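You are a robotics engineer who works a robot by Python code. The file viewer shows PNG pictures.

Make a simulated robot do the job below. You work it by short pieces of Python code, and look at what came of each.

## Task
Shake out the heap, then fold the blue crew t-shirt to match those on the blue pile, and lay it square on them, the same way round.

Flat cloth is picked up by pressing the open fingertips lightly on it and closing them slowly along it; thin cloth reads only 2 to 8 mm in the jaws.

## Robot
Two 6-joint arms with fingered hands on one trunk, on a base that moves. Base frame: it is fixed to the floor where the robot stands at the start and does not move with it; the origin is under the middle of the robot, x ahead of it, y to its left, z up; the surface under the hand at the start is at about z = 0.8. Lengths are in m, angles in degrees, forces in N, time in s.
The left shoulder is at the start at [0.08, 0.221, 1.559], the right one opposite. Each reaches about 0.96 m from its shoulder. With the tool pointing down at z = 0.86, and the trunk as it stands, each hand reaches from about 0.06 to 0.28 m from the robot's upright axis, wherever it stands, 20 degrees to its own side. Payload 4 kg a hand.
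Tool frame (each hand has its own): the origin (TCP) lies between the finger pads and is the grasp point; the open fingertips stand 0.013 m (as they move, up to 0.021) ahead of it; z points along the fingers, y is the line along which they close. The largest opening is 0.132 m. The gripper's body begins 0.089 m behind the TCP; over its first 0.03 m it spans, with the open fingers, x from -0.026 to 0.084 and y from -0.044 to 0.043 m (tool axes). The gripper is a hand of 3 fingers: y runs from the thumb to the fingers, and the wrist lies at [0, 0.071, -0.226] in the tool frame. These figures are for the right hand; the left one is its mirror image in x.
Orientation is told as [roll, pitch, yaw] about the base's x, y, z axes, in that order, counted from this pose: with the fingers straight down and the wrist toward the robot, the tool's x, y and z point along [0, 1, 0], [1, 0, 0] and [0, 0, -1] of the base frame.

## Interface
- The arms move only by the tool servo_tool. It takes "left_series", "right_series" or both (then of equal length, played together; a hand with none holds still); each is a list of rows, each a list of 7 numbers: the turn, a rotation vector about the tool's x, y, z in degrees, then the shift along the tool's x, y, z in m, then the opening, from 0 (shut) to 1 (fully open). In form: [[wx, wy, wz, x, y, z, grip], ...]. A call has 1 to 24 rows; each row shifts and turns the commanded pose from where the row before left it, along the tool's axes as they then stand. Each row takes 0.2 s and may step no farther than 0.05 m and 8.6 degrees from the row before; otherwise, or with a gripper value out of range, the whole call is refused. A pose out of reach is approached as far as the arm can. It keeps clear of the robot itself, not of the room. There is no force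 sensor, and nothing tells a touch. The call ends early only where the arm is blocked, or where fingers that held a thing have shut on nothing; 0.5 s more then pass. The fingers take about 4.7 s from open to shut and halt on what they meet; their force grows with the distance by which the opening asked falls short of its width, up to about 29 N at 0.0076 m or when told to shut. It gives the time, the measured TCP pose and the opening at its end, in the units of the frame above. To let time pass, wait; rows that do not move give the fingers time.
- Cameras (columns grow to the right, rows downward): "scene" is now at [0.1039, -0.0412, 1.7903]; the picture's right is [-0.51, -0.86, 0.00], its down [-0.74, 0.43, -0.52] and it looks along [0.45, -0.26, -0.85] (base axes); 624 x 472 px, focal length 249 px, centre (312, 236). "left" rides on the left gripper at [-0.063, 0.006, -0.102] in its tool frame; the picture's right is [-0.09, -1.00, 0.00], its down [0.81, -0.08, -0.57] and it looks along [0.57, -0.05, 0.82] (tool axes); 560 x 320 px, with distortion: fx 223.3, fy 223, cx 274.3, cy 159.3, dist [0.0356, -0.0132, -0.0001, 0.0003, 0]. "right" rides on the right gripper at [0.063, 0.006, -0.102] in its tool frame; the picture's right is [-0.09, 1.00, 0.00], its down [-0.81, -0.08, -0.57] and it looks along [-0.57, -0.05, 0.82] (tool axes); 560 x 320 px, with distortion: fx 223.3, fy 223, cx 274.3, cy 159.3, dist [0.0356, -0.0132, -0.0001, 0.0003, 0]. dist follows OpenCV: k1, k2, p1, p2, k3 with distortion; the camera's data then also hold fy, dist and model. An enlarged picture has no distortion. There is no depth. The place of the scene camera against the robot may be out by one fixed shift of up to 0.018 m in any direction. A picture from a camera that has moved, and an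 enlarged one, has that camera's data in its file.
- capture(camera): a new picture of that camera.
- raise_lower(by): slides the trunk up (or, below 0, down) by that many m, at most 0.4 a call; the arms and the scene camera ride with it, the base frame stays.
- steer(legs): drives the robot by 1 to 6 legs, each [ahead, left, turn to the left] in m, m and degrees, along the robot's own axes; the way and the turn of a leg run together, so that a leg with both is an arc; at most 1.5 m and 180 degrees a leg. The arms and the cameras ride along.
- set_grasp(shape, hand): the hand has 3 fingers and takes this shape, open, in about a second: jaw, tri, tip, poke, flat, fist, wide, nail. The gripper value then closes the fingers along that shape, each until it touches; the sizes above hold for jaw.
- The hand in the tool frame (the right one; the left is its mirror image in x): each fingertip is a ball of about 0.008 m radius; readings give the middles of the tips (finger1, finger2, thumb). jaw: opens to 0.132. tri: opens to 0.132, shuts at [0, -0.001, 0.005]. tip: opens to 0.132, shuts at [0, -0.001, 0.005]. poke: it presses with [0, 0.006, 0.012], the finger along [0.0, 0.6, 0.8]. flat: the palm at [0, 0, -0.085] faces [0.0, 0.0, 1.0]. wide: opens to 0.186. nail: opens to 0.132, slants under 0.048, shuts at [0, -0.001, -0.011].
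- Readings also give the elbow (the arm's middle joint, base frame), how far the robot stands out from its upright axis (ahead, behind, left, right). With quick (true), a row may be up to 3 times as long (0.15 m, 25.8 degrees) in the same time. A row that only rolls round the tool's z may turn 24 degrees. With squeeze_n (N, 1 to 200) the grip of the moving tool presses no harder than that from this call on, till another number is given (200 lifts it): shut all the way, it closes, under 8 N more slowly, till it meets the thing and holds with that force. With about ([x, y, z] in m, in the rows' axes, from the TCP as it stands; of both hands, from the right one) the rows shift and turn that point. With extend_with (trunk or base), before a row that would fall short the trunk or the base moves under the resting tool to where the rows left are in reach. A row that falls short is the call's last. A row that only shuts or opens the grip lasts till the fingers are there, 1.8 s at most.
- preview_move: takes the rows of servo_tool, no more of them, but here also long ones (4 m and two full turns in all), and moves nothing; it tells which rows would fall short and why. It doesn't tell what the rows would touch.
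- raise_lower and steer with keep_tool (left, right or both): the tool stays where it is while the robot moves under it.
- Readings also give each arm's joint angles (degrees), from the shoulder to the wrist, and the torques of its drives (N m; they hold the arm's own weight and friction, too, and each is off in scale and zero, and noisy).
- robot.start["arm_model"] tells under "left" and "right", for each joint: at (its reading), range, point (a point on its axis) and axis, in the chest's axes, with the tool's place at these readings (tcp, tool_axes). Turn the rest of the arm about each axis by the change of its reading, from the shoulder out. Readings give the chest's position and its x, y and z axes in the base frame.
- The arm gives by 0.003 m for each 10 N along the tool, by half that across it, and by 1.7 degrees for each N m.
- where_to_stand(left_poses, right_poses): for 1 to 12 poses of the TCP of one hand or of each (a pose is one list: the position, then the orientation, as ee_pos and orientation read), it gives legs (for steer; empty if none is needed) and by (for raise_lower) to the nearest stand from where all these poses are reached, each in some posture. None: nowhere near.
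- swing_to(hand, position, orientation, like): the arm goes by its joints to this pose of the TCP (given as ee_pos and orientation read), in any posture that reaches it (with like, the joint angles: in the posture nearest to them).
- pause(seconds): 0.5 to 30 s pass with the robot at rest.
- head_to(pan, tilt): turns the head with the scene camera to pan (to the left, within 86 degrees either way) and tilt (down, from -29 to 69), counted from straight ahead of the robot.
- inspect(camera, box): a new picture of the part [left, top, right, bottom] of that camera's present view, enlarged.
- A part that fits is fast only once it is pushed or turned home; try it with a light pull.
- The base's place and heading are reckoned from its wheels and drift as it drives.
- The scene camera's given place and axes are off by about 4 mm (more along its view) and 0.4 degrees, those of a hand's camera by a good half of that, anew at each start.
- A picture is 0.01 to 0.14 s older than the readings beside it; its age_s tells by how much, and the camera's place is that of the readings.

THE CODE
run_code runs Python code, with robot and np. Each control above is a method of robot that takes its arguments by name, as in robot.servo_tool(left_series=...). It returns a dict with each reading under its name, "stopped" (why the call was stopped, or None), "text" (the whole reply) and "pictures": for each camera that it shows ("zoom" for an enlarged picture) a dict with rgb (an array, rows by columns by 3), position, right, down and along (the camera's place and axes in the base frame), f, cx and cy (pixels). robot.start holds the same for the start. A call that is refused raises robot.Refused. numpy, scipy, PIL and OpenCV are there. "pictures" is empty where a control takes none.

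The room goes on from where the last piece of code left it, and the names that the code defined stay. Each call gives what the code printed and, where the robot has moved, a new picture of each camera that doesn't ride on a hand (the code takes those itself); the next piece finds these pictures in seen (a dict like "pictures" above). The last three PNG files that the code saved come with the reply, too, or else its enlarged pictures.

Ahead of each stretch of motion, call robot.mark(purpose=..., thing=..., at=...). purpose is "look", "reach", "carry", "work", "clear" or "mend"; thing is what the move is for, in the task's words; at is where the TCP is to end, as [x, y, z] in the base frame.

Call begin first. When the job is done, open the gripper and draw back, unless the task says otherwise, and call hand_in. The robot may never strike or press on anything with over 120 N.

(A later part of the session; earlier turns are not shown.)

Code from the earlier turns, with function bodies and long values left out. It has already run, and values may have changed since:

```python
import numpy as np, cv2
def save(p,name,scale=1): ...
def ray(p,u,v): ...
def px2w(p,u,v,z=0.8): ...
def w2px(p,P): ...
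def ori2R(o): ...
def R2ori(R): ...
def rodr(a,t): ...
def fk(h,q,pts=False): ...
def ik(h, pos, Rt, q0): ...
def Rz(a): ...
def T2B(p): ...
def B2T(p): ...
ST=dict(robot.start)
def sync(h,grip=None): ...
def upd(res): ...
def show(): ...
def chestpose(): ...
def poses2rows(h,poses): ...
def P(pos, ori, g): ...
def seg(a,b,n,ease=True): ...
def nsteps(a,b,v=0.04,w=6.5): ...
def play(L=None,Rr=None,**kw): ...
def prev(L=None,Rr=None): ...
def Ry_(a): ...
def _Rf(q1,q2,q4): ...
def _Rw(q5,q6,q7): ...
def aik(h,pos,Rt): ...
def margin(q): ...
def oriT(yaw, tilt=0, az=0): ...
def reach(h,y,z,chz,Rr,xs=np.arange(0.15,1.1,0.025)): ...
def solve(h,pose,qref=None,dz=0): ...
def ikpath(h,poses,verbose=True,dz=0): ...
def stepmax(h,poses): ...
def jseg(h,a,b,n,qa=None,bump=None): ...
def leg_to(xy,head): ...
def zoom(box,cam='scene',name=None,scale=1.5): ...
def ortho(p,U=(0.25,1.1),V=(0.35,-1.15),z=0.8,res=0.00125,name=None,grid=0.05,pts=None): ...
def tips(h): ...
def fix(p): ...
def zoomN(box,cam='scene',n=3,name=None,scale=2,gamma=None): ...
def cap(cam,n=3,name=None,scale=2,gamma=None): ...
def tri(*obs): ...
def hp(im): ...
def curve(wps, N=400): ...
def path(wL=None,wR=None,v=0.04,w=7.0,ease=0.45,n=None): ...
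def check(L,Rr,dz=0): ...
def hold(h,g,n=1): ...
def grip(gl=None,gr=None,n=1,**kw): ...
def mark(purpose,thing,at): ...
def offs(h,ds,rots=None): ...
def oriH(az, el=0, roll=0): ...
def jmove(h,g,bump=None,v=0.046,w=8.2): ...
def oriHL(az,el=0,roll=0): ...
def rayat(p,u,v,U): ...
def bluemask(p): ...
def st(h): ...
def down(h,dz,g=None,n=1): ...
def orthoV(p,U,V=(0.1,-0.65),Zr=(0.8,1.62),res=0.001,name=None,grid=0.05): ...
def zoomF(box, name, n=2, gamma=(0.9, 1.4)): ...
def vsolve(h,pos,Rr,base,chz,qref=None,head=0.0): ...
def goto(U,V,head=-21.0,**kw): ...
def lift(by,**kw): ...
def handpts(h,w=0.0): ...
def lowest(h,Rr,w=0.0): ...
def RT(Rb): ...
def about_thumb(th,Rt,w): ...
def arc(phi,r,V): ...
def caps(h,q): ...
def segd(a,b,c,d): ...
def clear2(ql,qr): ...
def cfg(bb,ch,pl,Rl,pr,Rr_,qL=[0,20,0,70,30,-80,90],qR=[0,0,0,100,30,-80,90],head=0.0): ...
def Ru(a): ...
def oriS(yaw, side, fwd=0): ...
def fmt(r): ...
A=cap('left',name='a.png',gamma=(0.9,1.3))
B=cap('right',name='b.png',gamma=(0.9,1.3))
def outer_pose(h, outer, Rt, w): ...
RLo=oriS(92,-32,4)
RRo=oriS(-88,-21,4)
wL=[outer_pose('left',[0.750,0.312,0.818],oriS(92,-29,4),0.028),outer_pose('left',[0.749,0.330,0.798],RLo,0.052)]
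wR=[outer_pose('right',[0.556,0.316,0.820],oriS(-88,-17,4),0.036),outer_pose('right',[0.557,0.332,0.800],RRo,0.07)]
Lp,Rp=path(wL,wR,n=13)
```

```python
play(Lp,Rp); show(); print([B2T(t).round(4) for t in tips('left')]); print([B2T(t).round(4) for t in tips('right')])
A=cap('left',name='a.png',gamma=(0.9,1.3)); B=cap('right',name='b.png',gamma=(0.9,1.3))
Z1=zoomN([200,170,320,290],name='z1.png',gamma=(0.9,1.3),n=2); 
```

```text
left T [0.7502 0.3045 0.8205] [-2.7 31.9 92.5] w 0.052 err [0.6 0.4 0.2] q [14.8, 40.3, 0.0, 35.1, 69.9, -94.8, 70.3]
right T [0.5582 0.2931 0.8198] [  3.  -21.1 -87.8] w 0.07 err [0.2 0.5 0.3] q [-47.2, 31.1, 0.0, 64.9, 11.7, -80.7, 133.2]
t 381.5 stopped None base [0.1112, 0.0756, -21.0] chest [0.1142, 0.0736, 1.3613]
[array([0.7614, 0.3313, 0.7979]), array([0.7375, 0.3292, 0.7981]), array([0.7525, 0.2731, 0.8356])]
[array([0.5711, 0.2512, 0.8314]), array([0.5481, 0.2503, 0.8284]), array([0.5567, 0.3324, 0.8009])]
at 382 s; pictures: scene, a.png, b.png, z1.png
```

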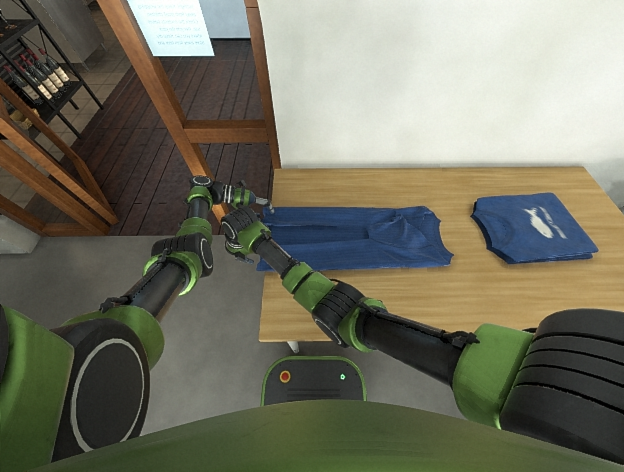

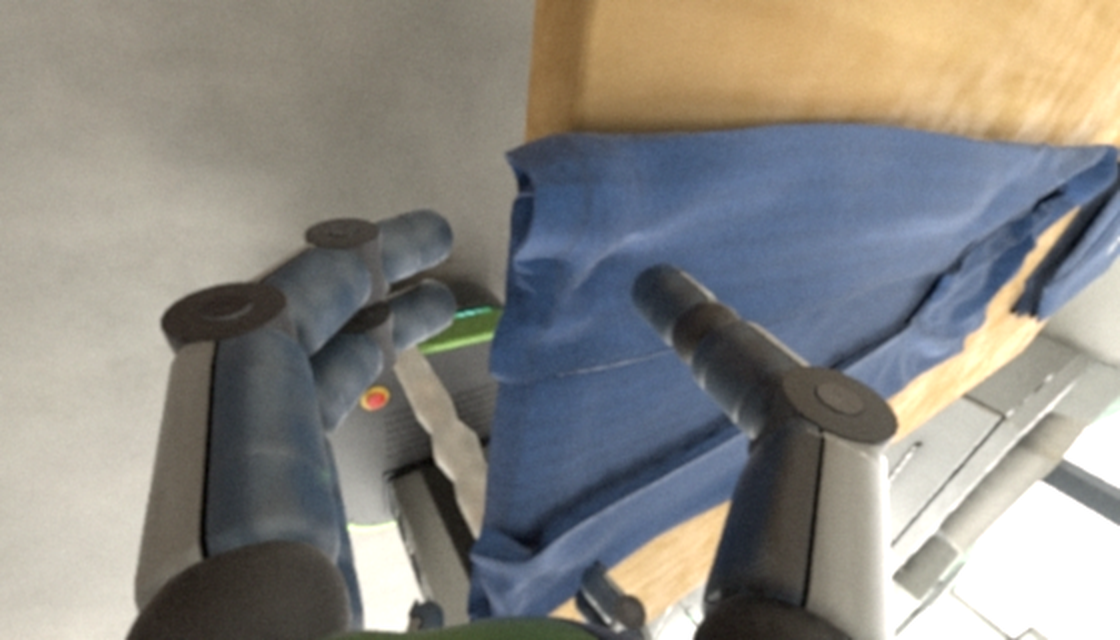

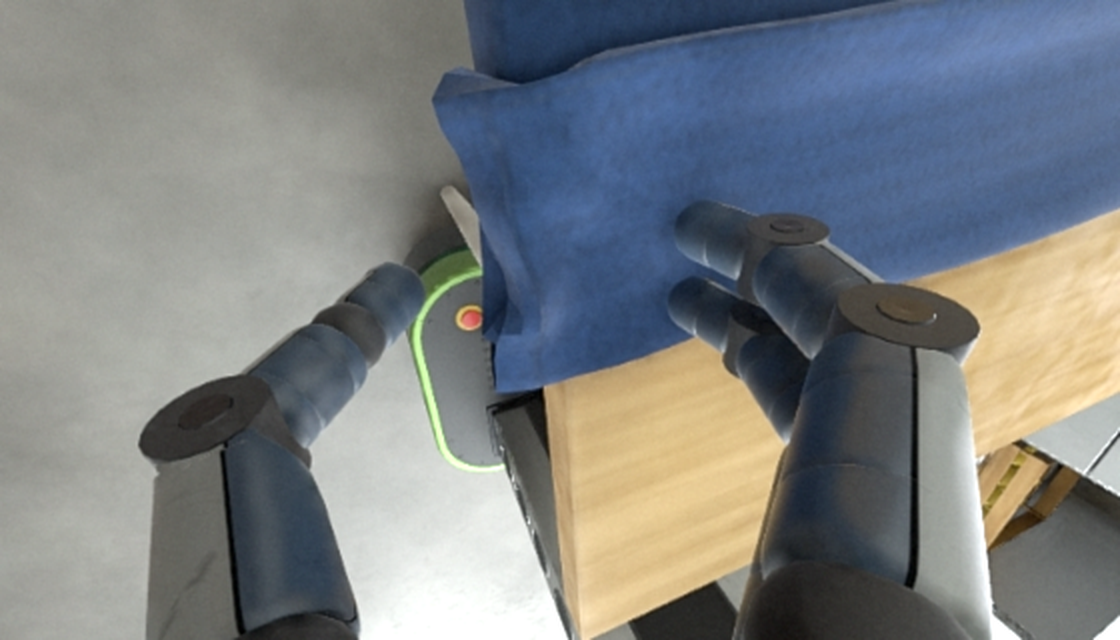

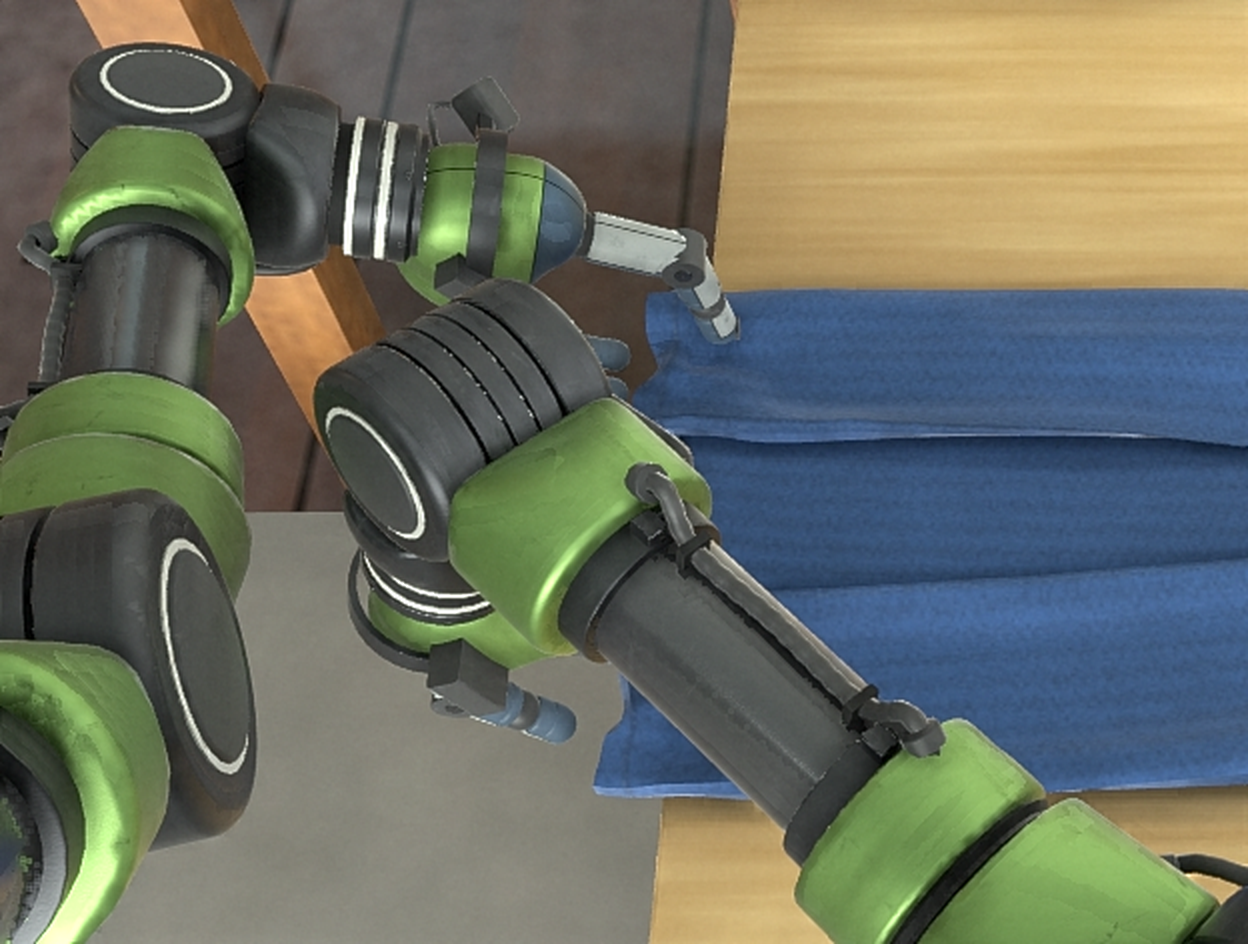

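```python
for nm,p_,pts in (('Rhem',B,((482,280),(497,390),(466,20))),('Redge',B,((567,400),(582,620))),('Lhem',A,((507,152),(511,240),(490,370),(487,480))),('Ledge',A,((582,100),(590,10)))):
    for u,v in pts: print(nm,(u,v),[B2T(px2w(p_,u/2,v/2,z))[:2].round(3).tolist() for z in (0.79,0.80,0.81)])
print('near corner',tri((B,497/2,390/2),(Z1,594/2,794/2)),'far corner',tri((A,507/2,152/2),(Z1,648/2,295/2)))
print('scene edge',[B2T(px2w(Z1,u/2,v/2,0.802)).round(3) for u,v in ((657,850),(725,150))],[B2T(px2w(Z1,u/2,v/2,0.802)).round(3) for u,v in ((622,700),)])
```

```text
Rhem (482, 280) [[0.554, 0.305], [0.559, 0.307], [0.563, 0.309]]
Rhem (497, 390) [[0.508, 0.306], [0.516, 0.308], [0.525, 0.309]]
Rhem (466, 20) [[0.622, 0.3], [0.622, 0.302], [0.621, 0.304]]
Redge (567, 400) [[0.493, 0.278], [0.502, 0.282], [0.512, 0.286]]
Redge (582, 620) [[0.315, 0.275], [0.339, 0.279], [0.362, 0.283]]
Lhem (507, 152) [[0.78, 0.304], [0.782, 0.31], [0.784, 0.315]]
Lhem (511, 240) [[0.753, 0.3], [0.758, 0.306], [0.762, 0.312]]
Lhem (490, 370) [[0.702, 0.304], [0.711, 0.31], [0.72, 0.315]]
Lhem (487, 480) [[0.64, 0.301], [0.654, 0.307], [0.669, 0.313]]
Ledge (582, 100) [[0.794, 0.281], [0.795, 0.288], [0.796, 0.296]]
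Ledge (590, 10) [[0.815, 0.283], [0.814, 0.29], [0.814, 0.297]]
near corner (array([0.5206, 0.3094, 0.8056]), [0.001, 0.001]) far corner (array([0.7864, 0.3153, 0.8142]), [0.0023, 0.0023])
scene edge [array([0.496, 0.281, 0.802]), array([0.897, 0.286, 0.802])] [array([0.568, 0.304, 0.802])]
at 382 s; pictures: none, as the robot has not moved
```

```python
import inspect as _ins
show()
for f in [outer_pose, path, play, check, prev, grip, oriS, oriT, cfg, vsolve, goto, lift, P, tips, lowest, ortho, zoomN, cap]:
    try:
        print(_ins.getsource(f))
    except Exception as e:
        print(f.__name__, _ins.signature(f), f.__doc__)
Z1=zoomN([100,120,560,420],name='z1.png',gamma=(0.9,1.3),n=2)
a=cap('left',2,'l.png',(0.9,1.3)); b=cap('right',2,'r.png',(0.9,1.3))
```

```text
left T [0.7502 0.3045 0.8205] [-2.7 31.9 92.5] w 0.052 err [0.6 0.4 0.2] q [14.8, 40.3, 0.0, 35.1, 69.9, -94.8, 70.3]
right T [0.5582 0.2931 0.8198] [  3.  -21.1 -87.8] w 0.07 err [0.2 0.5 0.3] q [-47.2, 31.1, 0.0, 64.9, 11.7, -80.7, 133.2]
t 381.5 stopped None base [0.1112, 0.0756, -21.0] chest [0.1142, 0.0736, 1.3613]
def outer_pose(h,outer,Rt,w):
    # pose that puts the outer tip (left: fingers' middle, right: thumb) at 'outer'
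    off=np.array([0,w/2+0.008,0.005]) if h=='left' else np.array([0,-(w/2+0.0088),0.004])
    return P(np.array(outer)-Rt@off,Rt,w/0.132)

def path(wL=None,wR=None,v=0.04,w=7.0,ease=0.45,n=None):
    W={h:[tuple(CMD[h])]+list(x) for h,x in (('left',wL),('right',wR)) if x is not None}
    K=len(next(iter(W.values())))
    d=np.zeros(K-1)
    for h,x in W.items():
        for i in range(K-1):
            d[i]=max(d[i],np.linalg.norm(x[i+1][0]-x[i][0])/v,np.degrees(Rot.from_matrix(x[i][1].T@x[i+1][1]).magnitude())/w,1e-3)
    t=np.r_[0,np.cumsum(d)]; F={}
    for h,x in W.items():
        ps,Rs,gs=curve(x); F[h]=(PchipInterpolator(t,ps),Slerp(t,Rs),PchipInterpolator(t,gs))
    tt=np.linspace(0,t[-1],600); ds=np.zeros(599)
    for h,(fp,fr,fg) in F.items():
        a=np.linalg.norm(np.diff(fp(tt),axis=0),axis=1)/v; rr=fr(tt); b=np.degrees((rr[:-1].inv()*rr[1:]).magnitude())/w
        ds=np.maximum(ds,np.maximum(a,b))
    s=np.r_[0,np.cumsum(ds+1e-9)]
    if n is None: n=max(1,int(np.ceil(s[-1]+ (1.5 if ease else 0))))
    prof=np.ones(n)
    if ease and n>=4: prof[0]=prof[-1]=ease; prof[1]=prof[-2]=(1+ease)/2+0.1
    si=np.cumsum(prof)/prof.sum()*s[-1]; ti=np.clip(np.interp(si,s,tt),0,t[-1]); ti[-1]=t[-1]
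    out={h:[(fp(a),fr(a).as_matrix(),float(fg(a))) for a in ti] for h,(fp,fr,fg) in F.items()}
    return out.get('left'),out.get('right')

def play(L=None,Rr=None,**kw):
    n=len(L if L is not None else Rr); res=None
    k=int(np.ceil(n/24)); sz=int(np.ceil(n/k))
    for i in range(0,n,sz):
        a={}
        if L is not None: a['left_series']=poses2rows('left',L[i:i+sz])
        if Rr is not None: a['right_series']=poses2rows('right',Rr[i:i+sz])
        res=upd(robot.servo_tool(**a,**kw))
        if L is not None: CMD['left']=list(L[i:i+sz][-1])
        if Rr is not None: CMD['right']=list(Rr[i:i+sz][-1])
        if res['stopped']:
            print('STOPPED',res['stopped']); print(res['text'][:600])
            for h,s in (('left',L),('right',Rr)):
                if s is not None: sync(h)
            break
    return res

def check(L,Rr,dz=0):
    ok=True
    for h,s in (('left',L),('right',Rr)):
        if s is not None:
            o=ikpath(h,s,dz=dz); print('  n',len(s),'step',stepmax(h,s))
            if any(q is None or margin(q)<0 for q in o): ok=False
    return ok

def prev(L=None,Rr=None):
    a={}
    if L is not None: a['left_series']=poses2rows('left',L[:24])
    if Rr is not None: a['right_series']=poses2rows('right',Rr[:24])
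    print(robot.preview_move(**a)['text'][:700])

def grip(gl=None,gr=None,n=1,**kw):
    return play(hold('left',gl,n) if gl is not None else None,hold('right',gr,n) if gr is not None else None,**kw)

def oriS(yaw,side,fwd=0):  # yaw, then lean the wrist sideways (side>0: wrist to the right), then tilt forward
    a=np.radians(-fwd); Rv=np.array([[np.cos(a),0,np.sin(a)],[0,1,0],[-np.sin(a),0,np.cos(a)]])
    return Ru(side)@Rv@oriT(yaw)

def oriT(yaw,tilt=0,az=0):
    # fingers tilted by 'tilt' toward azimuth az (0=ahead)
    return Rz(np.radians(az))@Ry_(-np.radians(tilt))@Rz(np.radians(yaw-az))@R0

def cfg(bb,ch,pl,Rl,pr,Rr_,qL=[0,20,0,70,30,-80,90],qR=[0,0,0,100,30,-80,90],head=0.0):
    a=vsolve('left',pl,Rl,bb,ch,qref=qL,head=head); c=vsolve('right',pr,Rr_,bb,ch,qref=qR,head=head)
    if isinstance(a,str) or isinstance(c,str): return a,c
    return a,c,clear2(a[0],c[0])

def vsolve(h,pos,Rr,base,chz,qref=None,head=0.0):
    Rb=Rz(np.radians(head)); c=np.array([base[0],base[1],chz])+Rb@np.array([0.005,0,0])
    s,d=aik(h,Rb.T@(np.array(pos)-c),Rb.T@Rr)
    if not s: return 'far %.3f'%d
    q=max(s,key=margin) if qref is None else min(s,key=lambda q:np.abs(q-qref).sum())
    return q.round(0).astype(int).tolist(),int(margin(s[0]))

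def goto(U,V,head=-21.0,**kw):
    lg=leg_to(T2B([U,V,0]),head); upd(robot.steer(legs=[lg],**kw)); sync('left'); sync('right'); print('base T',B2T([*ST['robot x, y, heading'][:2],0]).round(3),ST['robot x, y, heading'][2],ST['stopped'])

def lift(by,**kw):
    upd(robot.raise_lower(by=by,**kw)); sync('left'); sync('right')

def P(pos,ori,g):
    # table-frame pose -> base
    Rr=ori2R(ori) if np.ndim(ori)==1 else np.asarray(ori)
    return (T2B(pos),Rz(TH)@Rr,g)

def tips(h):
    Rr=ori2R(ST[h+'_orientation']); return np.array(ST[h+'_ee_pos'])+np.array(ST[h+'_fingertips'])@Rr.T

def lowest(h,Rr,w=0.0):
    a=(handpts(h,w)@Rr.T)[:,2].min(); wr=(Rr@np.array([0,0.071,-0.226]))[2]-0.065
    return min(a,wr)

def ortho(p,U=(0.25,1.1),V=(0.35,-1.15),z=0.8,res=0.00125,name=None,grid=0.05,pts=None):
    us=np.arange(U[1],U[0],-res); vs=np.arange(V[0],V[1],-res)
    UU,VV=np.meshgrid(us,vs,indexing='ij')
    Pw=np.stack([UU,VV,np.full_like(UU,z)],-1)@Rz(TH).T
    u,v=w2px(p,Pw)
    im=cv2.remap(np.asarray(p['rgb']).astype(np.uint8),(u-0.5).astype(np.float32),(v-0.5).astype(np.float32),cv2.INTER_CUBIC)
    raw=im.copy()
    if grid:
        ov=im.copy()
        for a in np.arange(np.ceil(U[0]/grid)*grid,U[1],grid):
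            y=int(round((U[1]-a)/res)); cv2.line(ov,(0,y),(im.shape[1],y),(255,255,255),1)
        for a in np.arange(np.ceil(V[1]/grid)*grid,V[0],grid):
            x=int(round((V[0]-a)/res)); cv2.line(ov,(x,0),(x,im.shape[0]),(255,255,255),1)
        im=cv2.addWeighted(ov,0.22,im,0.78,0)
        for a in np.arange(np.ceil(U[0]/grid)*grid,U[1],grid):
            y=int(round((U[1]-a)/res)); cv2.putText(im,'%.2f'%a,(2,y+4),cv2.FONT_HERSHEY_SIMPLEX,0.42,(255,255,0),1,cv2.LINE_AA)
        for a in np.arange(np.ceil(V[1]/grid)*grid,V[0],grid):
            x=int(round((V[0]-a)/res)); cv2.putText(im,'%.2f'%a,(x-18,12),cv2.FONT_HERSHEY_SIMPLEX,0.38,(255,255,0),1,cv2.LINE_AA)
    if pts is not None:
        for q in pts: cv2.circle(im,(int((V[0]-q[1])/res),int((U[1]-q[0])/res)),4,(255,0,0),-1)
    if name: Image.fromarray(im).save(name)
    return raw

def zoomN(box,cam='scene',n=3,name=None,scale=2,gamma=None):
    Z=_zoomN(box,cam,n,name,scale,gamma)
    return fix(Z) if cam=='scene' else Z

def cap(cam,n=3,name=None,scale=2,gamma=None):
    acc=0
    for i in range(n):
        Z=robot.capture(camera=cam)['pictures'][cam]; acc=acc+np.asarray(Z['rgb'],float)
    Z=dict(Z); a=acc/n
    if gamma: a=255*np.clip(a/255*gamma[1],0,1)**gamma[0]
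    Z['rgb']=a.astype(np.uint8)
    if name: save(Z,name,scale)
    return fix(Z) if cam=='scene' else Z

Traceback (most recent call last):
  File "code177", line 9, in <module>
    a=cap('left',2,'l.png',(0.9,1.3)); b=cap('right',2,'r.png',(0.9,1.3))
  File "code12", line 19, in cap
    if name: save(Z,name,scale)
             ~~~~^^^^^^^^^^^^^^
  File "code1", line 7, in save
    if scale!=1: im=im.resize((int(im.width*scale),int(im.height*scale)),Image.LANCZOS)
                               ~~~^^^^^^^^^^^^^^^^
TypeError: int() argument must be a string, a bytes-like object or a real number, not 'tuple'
at 382 s; pictures: z1.png
```

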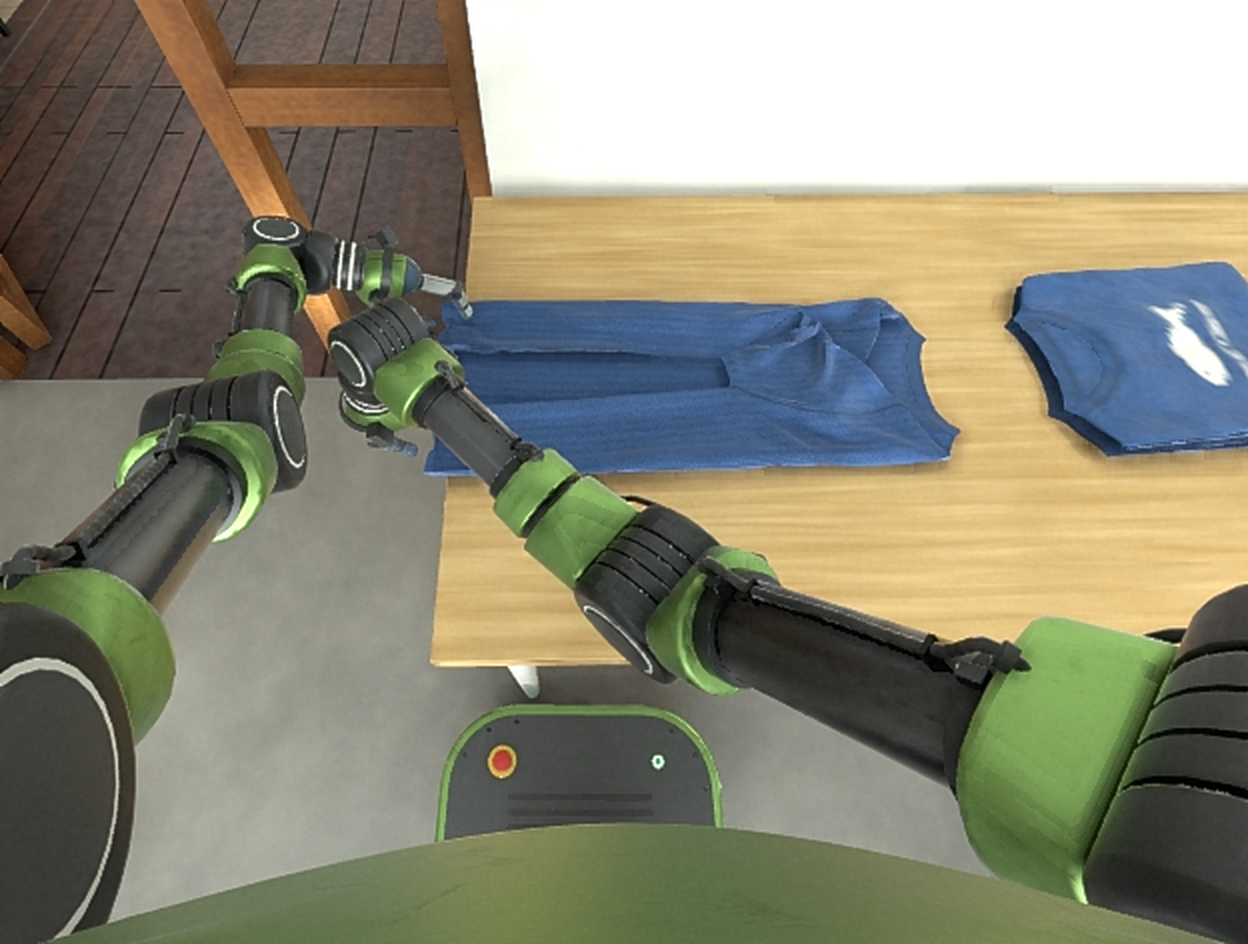

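```python
a=cap('left',2,'l.png',gamma=(0.9,1.3)); b=cap('right',2,'r.png',gamma=(0.9,1.3))
print([B2T(t).round(4) for t in tips('left')]); print([B2T(t).round(4) for t in tips('right')])
```

```text
[array([0.7614, 0.3313, 0.7979]), array([0.7375, 0.3292, 0.7981]), array([0.7525, 0.2731, 0.8356])]
[array([0.5711, 0.2512, 0.8314]), array([0.5481, 0.2503, 0.8284]), array([0.5567, 0.3324, 0.8009])]
at 382 s; pictures: l.png, r.png
```

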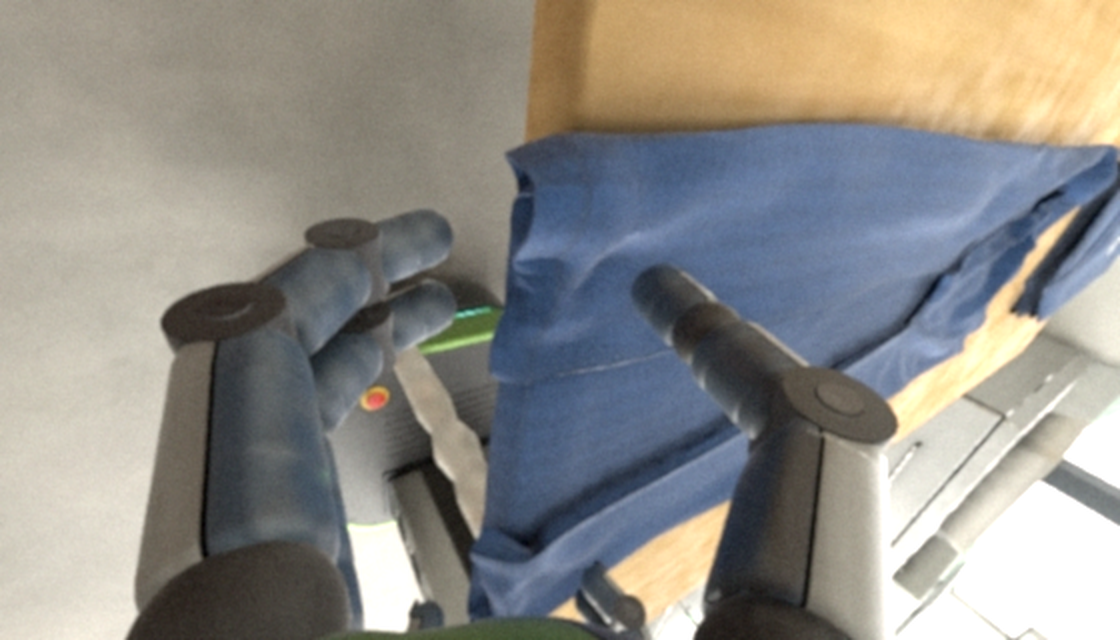

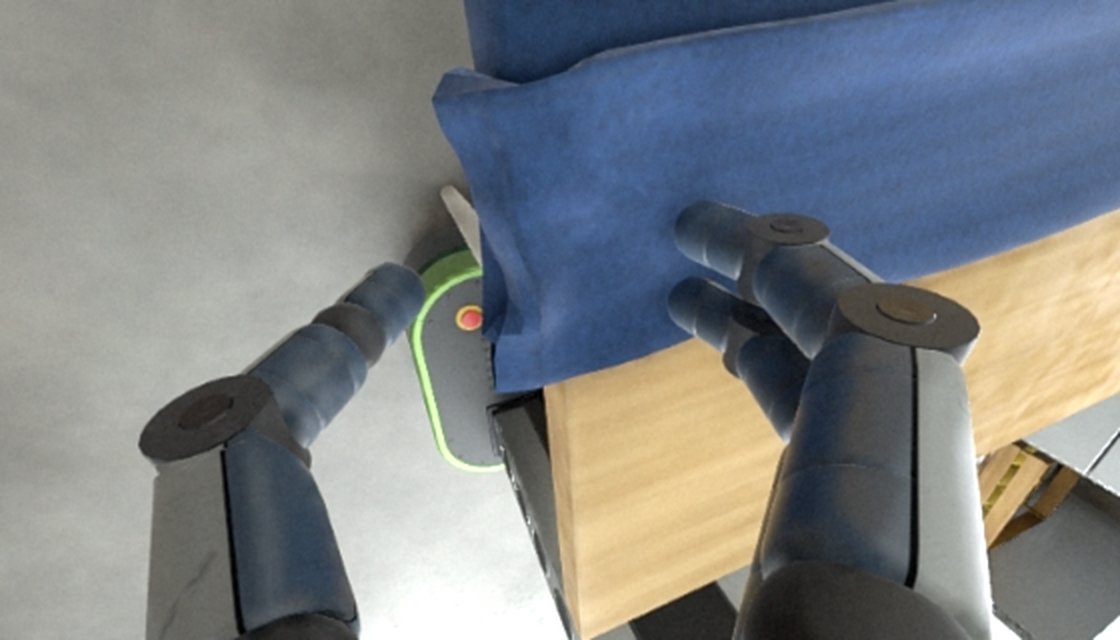

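```python
wl=[outer_pose('left',[0.749,0.324,0.788],RLo,0.052),outer_pose('left',[0.749,0.299,0.788],RLo,0.052)]
wr=[outer_pose('right',[0.557,0.324,0.788],RRo,0.078),outer_pose('right',[0.557,0.296,0.788],RRo,0.078)]
Lp,Rp=path(wl,wr,v=0.008)
ok=check(Lp,Rp); prev(Lp,Rp)
if ok:
    mark('reach','hem of the blue crew t-shirt',B2T(wl[-1][0]))
    play(Lp,Rp); show()
    print([B2T(t).round(4) for t in tips('left')]); print([B2T(t).round(4) for t in tips('right')])
    a=zoomN([170,60,400,240],cam='left',n=2,name='l.png',gamma=(0.9,1.3)); b=zoomN([160,40,400,240],cam='right',n=2,name='r.png',gamma=(0.9,1.3))
```

```text
left margins [21, 22, 23, 23, 23, 23, 24, 24] maxjump 5.6 end q [ 12.  41.   0.  31.  71. -91.  68.]
  n 8 step (np.float64(0.0), np.float64(0.006))
right margins [35, 36, 36, 35, 34, 34, 33, 33] maxjump 1.5 end q [-44.  26.   0.  71.  12. -82. 130.]
  n 8 step (np.float64(0.0), np.float64(0.007))
every row is in reach
left fingertips at the last pose, as now bent (base frame): [[0.818, 0.007, 0.789], [0.795, 0.014, 0.788], [0.788, -0.044, 0.826]]
right fingertips at the last pose, as now bent (base frame): [[0.61, -0.007, 0.82], [0.587, 0.0, 0.818], [0.625, 0.074, 0.789]]
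left T [0.7497 0.2731 0.8103] [-2.7 31.9 92.5] w 0.052 err [-0.   0.3 -0. ] q [11.9, 39.1, 0.0, 35.5, 70.6, -91.9, 70.5]
right T [0.5583 0.2538 0.8092] [  3.  -21.  -87.8] w 0.0783 err [0.3 0.9 0.2] q [-44.4, 25.9, 0.0, 71.4, 12.4, -82.6, 130.7]
t 383.5 stopped None base [0.1112, 0.0756, -21.0] chest [0.114, 0.0732, 1.3613]
[array([0.7609, 0.3   , 0.7877]), array([0.737 , 0.2979, 0.7879]), array([0.752 , 0.2417, 0.8254])]
[array([0.5735, 0.2089, 0.8202]), array([0.5484, 0.2074, 0.8199]), array([0.5566, 0.2974, 0.788 ])]
at 384 s; pictures: scene, l.png, r.png
```

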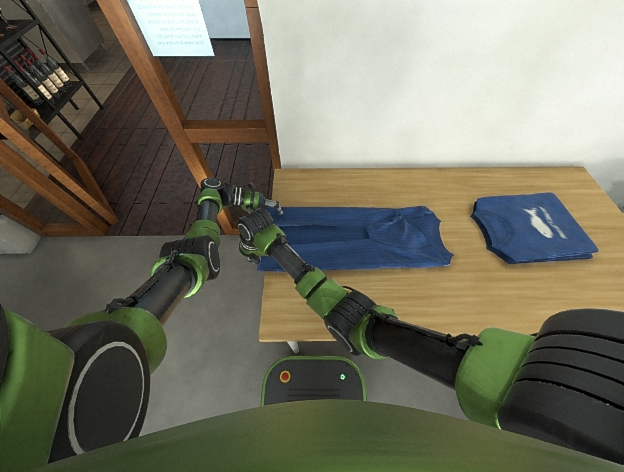

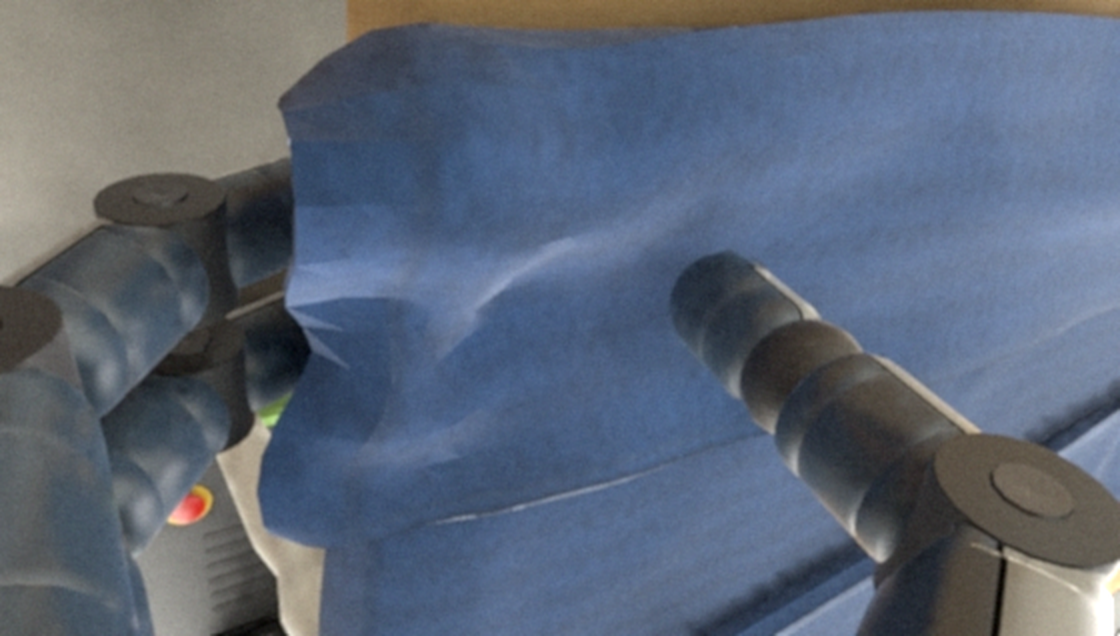

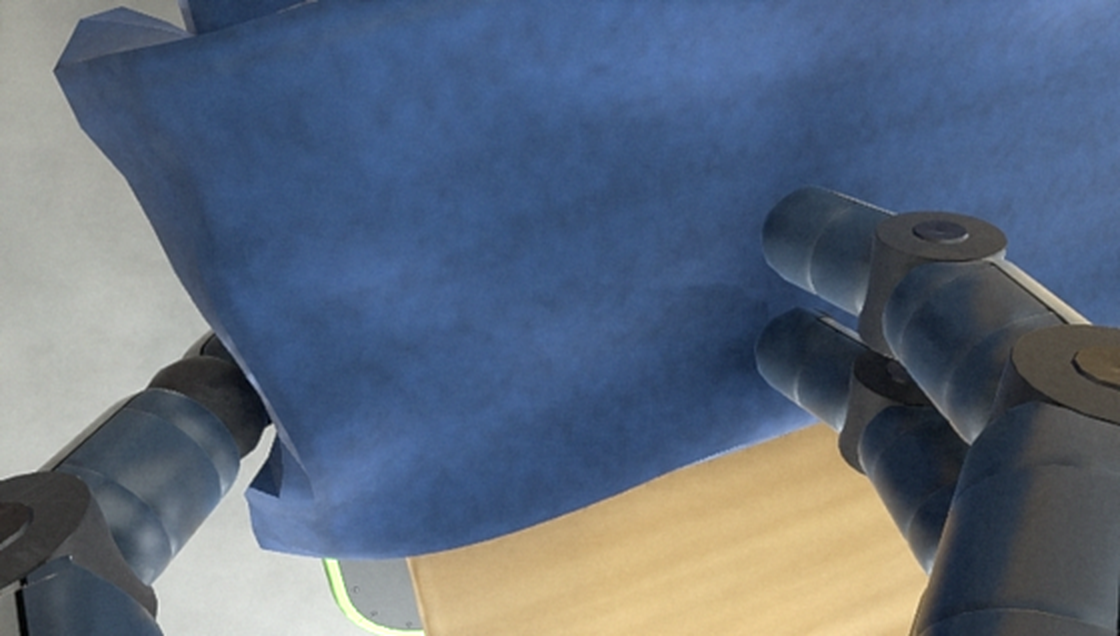

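```python
oL=np.array([0.749,0.293,0.816]); oR=np.array([0.557,0.290,0.816])
wl=[outer_pose('left',[0.749,0.299,0.803],RLo,0.050),outer_pose('left',oL,RLo,0.044)]
wr=[outer_pose('right',[0.557,0.296,0.803],RRo,0.068),outer_pose('right',oR,RRo,0.056)]
Lp,Rp=path(wl,wr,v=0.007)
n=11
Lp+= [outer_pose('left',oL+np.array([0,0,0.003])*(i/n),RLo,0.044*(1-i/n)) for i in range(1,n+1)]
Rp+= [outer_pose('right',oR+np.array([0,0,0.003])*(i/n),RRo,0.056*(1-i/n)) for i in range(1,n+1)]
Lp+=[Lp[-1]]; Rp+=[Rp[-1]]
ok=check(Lp,Rp); prev(Lp,Rp)
if ok:
    mark('reach','hem of the blue crew t-shirt',B2T(Lp[-1][0]))
    play(Lp,Rp,squeeze_n=15); show()
    print([B2T(t).round(4) for t in tips('left')]); print([B2T(t).round(4) for t in tips('right')])
    a=zoomN([170,60,400,240],cam='left',n=2,name='l.png',gamma=(0.9,1.3)); b=zoomN([160,40,400,240],cam='right',n=2,name='r.png',gamma=(0.9,1.3))
```

```text
left margins [24, 23, 22, 22, 22, 22, 22, 22, 21, 21, 21, 21, 21, 21, 21, 21, 21, 21] maxjump 3.3 end q [ 13.  40.   0.  37.  71. -94.  72.]
  n 18 step (np.float64(0.0), np.float64(0.006))
right margins [33, 32, 32, 31, 30, 30, 30, 30, 31, 31, 31, 31, 32, 32, 32, 33, 33, 33] maxjump 0.9 end q [-46.  30.   0.  67.  12. -82. 132.]
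  n 18 step (np.float64(0.0), np.float64(0.006))
every row is in reach
left fingertips at the last pose, as now bent (base frame): [[0.823, 0.023, 0.805], [0.8, 0.03, 0.804], [0.793, -0.028, 0.842]]
right fingertips at the last pose, as now bent (base frame): [[0.619, 0.019, 0.838], [0.595, 0.025, 0.837], [0.636, 0.106, 0.806]]
left T [0.7482 0.2891 0.8274] [-2.7 31.9 92.5] w 0.0112 err [-0.6  0.5 -0.1] q [13.5, 37.7, 0.0, 41.0, 70.5, -94.7, 73.9]
right T [0.5567 0.2834 0.8264] [  3.  -21.1 -87.8] w 0.0 err [-0.2  0.3  0.5] q [-46.7, 29.6, 0.0, 68.3, 11.7, -82.8, 133.1]
t 387.7 stopped None base [0.1112, 0.0756, -21.0] chest [0.1141, 0.0734, 1.3613]
[array([0.7603, 0.2968, 0.8199]), array([0.7364, 0.2946, 0.82  ]), array([0.7487, 0.281 , 0.8305])]
[array([0.5678, 0.277 , 0.8222]), array([0.545 , 0.2745, 0.8212]), array([0.5567, 0.2939, 0.8172])]
at 388 s; pictures: scene, l.png, r.png
```

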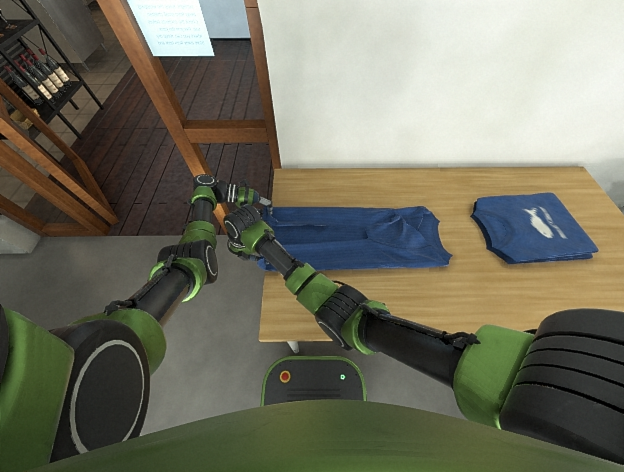

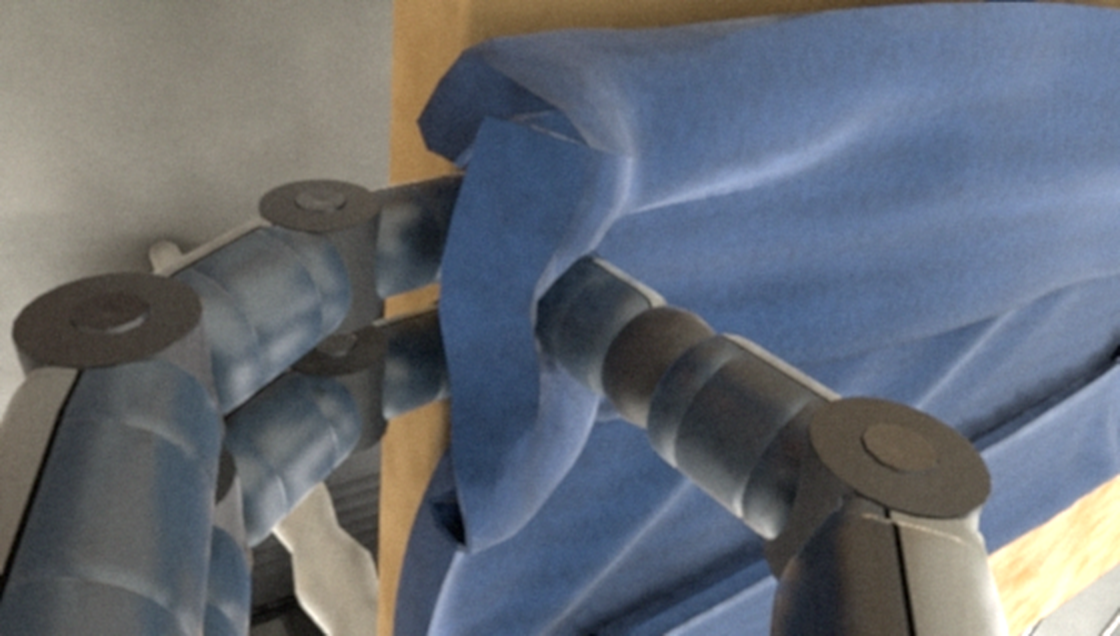

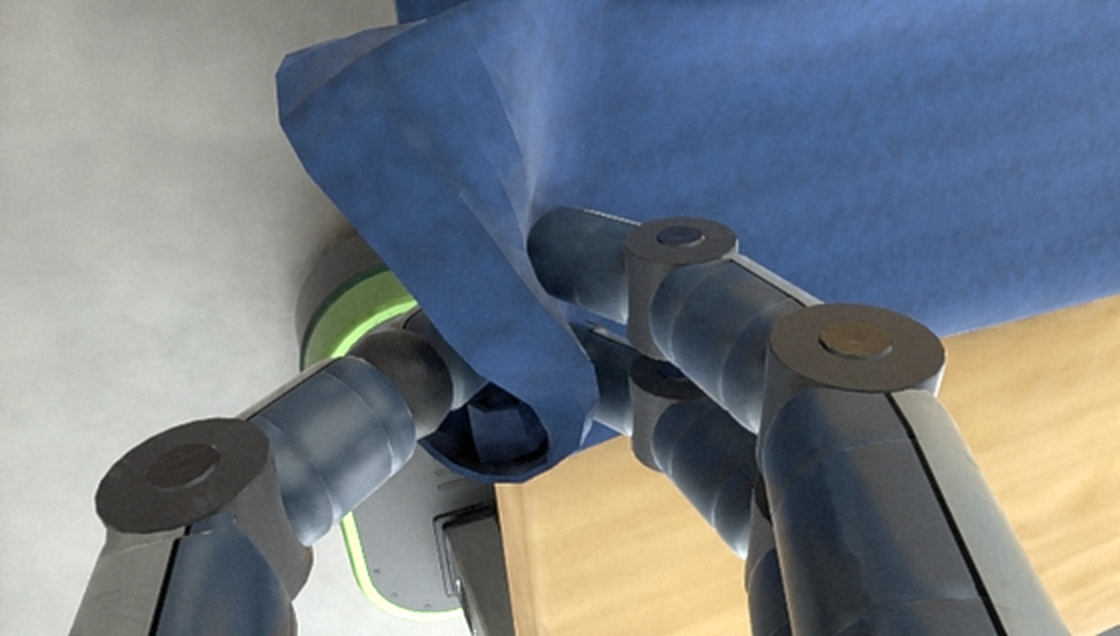

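```python
bb=(0.077,0.110)
for V,z,sl,fl,sr,fr in [(0.27,0.88,-25,10,-10,8),(0.235,0.94,-12,17,5,14),(0.19,0.99,0,22,18,18),(0.15,1.02,5,25,20,22),(0.10,1.04,10,28,22,25)]:
    print(V,z,fmt(cfg(bb,1.361,[0.748,V,z],oriS(92,sl,fl),[0.557,V-0.004,z],oriS(-88,sr,fr),qL=ST['left_joint angles'],qR=ST['right_joint angles'])))
for bV in(-0.15,-0.2,-0.25):
  bb=(0.077,bV); print(bV)
  for V,z,sl,fl,sr,fr in [(-0.2,0.95,15,22,30,18),(-0.26,0.89,25,18,36,15),(-0.287,0.85,30,15,40,15),(-0.32,0.85,30,15,40,15),(-0.33,0.90,30,15,40,15)]:
    print('  ',V,z,fmt(cfg(bb,1.361,[0.748,V,z],oriS(92,sl,fl),[0.557,V-0.004,z],oriS(-88,sr,fr),qL=ST['left_joint angles'],qR=ST['right_joint angles'])))
```

```text
0.27 0.88 (22, 29, 0.018, 'fore', 'wrist', 67, 89)
0.235 0.94 (24, 30, 0.039, 'fore', 'body', 88, 109)
0.19 0.99 (22, 25, 0.02, 'fore', 'fing', 96, 122)
0.15 1.02 (21, 18, 0.019, 'fore', 'fing', 98, 129)
0.1 1.04 (22, 12, 0.014, 'fore', 'fing', 97, 134)
-0.15
   -0.2 0.95 (31, 26, 0.037, 'wrist', 'cam', 80, 120)
   -0.26 0.89 (41, 19, 0.031, 'wrist', 'cam', 52, 107)
   -0.287 0.85 ('far 0.728', ([19, -3, 0, 97, 82, -99, 80], 16))
   -0.32 0.85 ('far 0.747', ([23, -1, 0, 95, 82, -104, 79], 11))
   -0.33 0.9 ('far 0.735', ([25, 0, 0, 102, 84, -106, 87], 9))
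-0.2
   -0.2 0.95 (27, 27, 0.033, 'wrist', 'cam', 85, 120)
   -0.26 0.89 (36, 27, 0.03, 'wrist', 'cam', 62, 108)
   -0.287 0.85 (37, 23, 0.04, 'wrist', 'cam', 39, 99)
   -0.32 0.85 (19, 18, 0.045, 'wrist', 'cam', 22, 98)
   -0.33 0.9 (33, 16, 0.041, 'wrist', 'cam', 36, 105)
-0.25
   -0.2 0.95 (24, 28, 0.037, 'fore', 'fing', 90, 118)
   -0.26 0.89 (32, 35, 0.03, 'wrist', 'cam', 70, 108)
   -0.287 0.85 (39, 31, 0.042, 'wrist', 'cam', 52, 100)
   -0.32 0.85 (42, 26, 0.031, 'wrist', 'cam', 44, 99)
   -0.33 0.9 (35, 23, 0.049, 'wrist', 'cam', 52, 107)
at 388 s; pictures: none, as the robot has not moved
```

```python
K=[(0.27,0.88,-25,10,-10,8),(0.235,0.94,-12,17,5,14),(0.185,0.995,0,22,18,18)]
wl=[P([0.749,V,z],oriS(92,sl,fl),0) for V,z,sl,fl,sr,fr in K]
wr=[P([0.557,V-0.005,z],oriS(-88,sr,fr),0) for V,z,sl,fl,sr,fr in K]
Lp,Rp=path(wl,wr,v=0.02,w=5)
ok=check(Lp,Rp); prev(Lp,Rp)
if ok:
    mark('work','fold the blue crew t-shirt in half',[0.65,0.185,0.995])
    play(Lp,Rp); show()
    Z1=zoomN([180,130,480,330],name='z1.png',gamma=(0.9,1.3),n=2)
    a=cap('left',2,'l.png',gamma=(0.9,1.3)); b=cap('right',2,'r.png',gamma=(0.9,1.3))
```

```text
left margins [21, 21, 22, 23, 23, 24, 24, 24, 23, 23, 22, 22] maxjump 9.1 end q [ -9.  28.   0.  96.  36. -93. 104.]
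  n 12 step (np.float64(4.0), np.float64(0.019))
right margins [32, 31, 30, 29, 30, 30, 31, 31, 31, 28, 26, 25] maxjump 6.9 end q [-25.   6.   0. 122.  42. -83. 122.]
  n 12 step (np.float64(4.4), np.float64(0.019))
every row is in reach
left fingertips at the last pose, as now bent (base frame): [[0.78, -0.09, 0.996], [0.759, -0.083, 0.987], [0.763, -0.104, 0.994]]
right fingertips at the last pose, as now bent (base frame): [[0.595, -0.041, 0.991], [0.574, -0.032, 0.984], [0.59, -0.02, 0.995]]
left T [0.7488 0.1854 0.994 ] [-21.8   0.8  91.7] w 0.0108 err [-0.   0.4 -1. ] q [-8.3, 27.0, 0.0, 96.9, 36.6, -93.7, 104.5]
right T [0.5567 0.1796 0.9961] [ 18.8  17.3 -87.7] w 0.0 err [-0.4 -0.2  1.1] q [-25.6, 6.1, 0.0, 123.3, 41.8, -83.5, 122.5]
t 391.8 stopped None base [0.1112, 0.0756, -21.0] chest [0.113, 0.0722, 1.3613]
at 392 s; pictures: scene, z1.png, l.png, r.png
```

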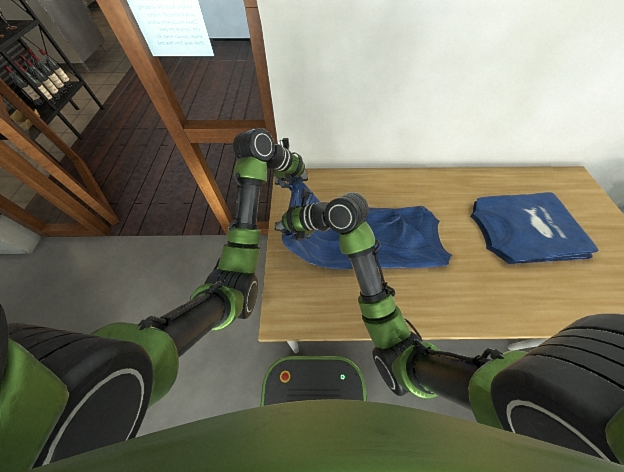

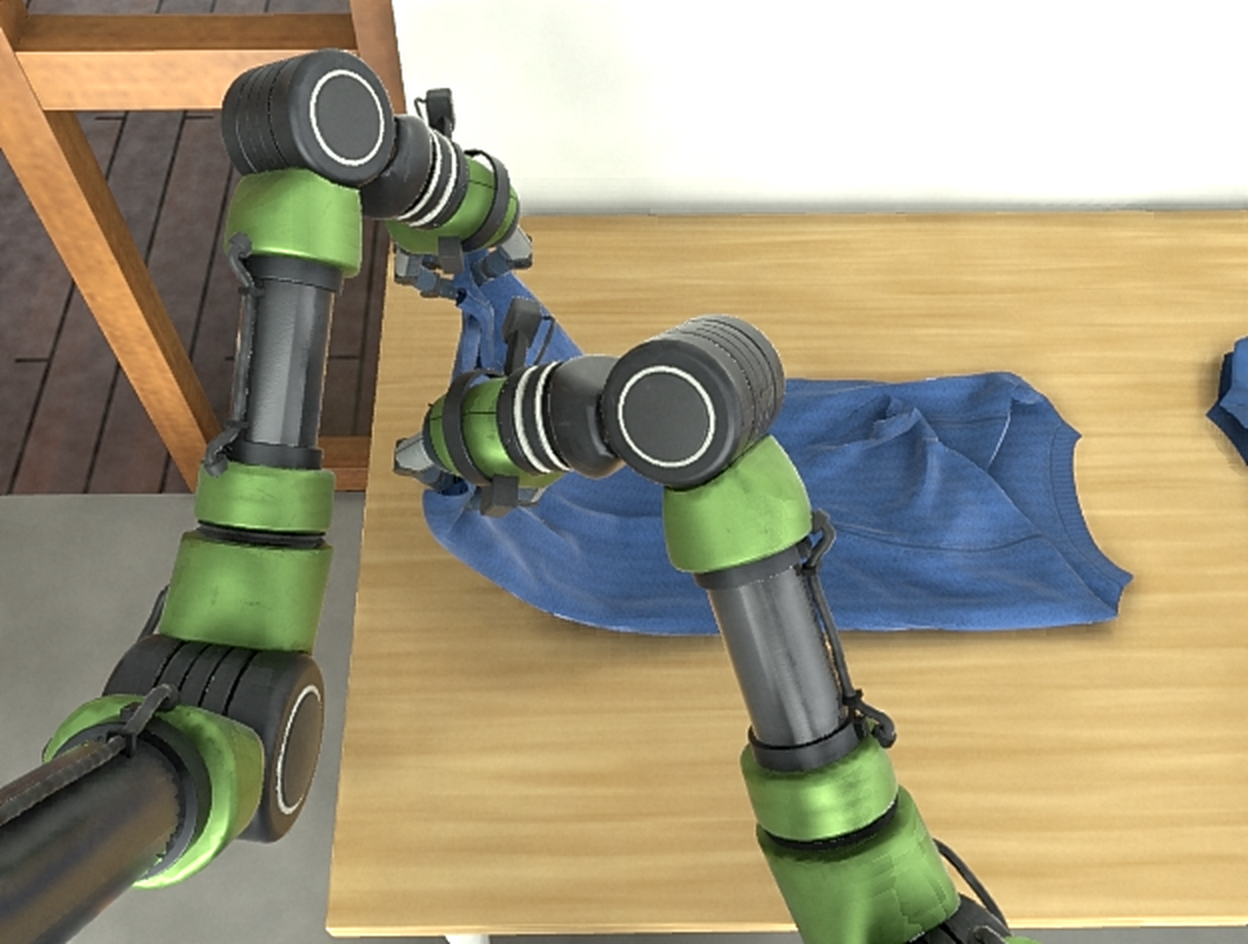

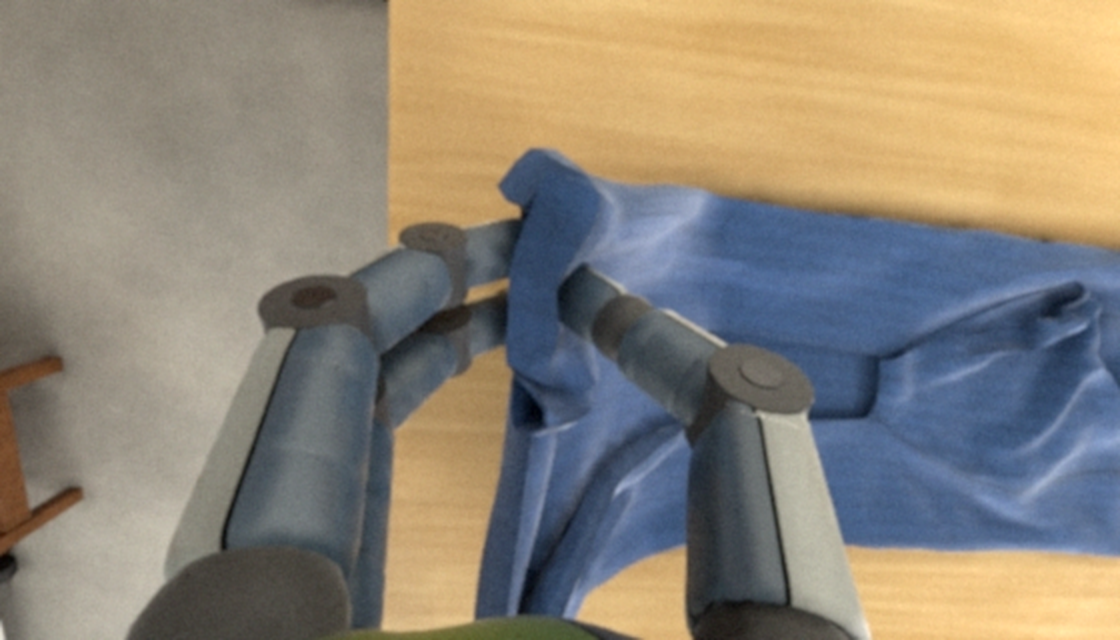

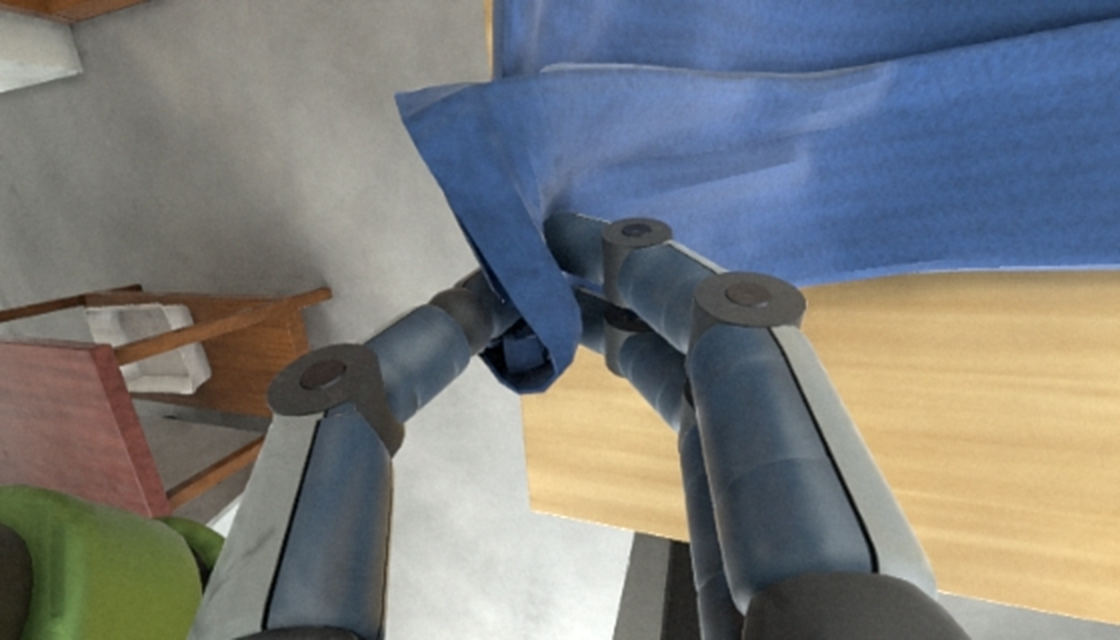

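```python
mark('work','fold the blue crew t-shirt in half',[0.65,-0.145,0.995])
goto(0.075,-0.22); show()
Z1=zoomN([140,130,480,330],name='z1.png',gamma=(0.9,1.3),n=2)
ortho(Z1,(0.35,0.95),(0.2,-0.95),0.815,0.00095,name='o.png')
b=cap('right',2,'r.png',gamma=(0.9,1.3))
```

```text
base T [ 0.079 -0.227  0.   ] -21.0 None
left T [ 0.7495 -0.1543  0.994 ] [-21.8   0.8  91.6] w 0.0108 err [0. 0. 0.] q [-8.3, 27.0, 0.0, 96.9, 36.6, -93.7, 104.5]
right T [ 0.5574 -0.1592  0.9963] [ 18.8  17.3 -87.8] w 0.0 err [0. 0. 0.] q [-25.6, 6.2, 0.0, 123.2, 41.8, -83.5, 122.5]
t 394.6 stopped None base [-0.0076, -0.2405, -21.0] chest [-0.0081, -0.2444, 1.3613]
at 395 s; pictures: scene, z1.png, o.png, r.png
```

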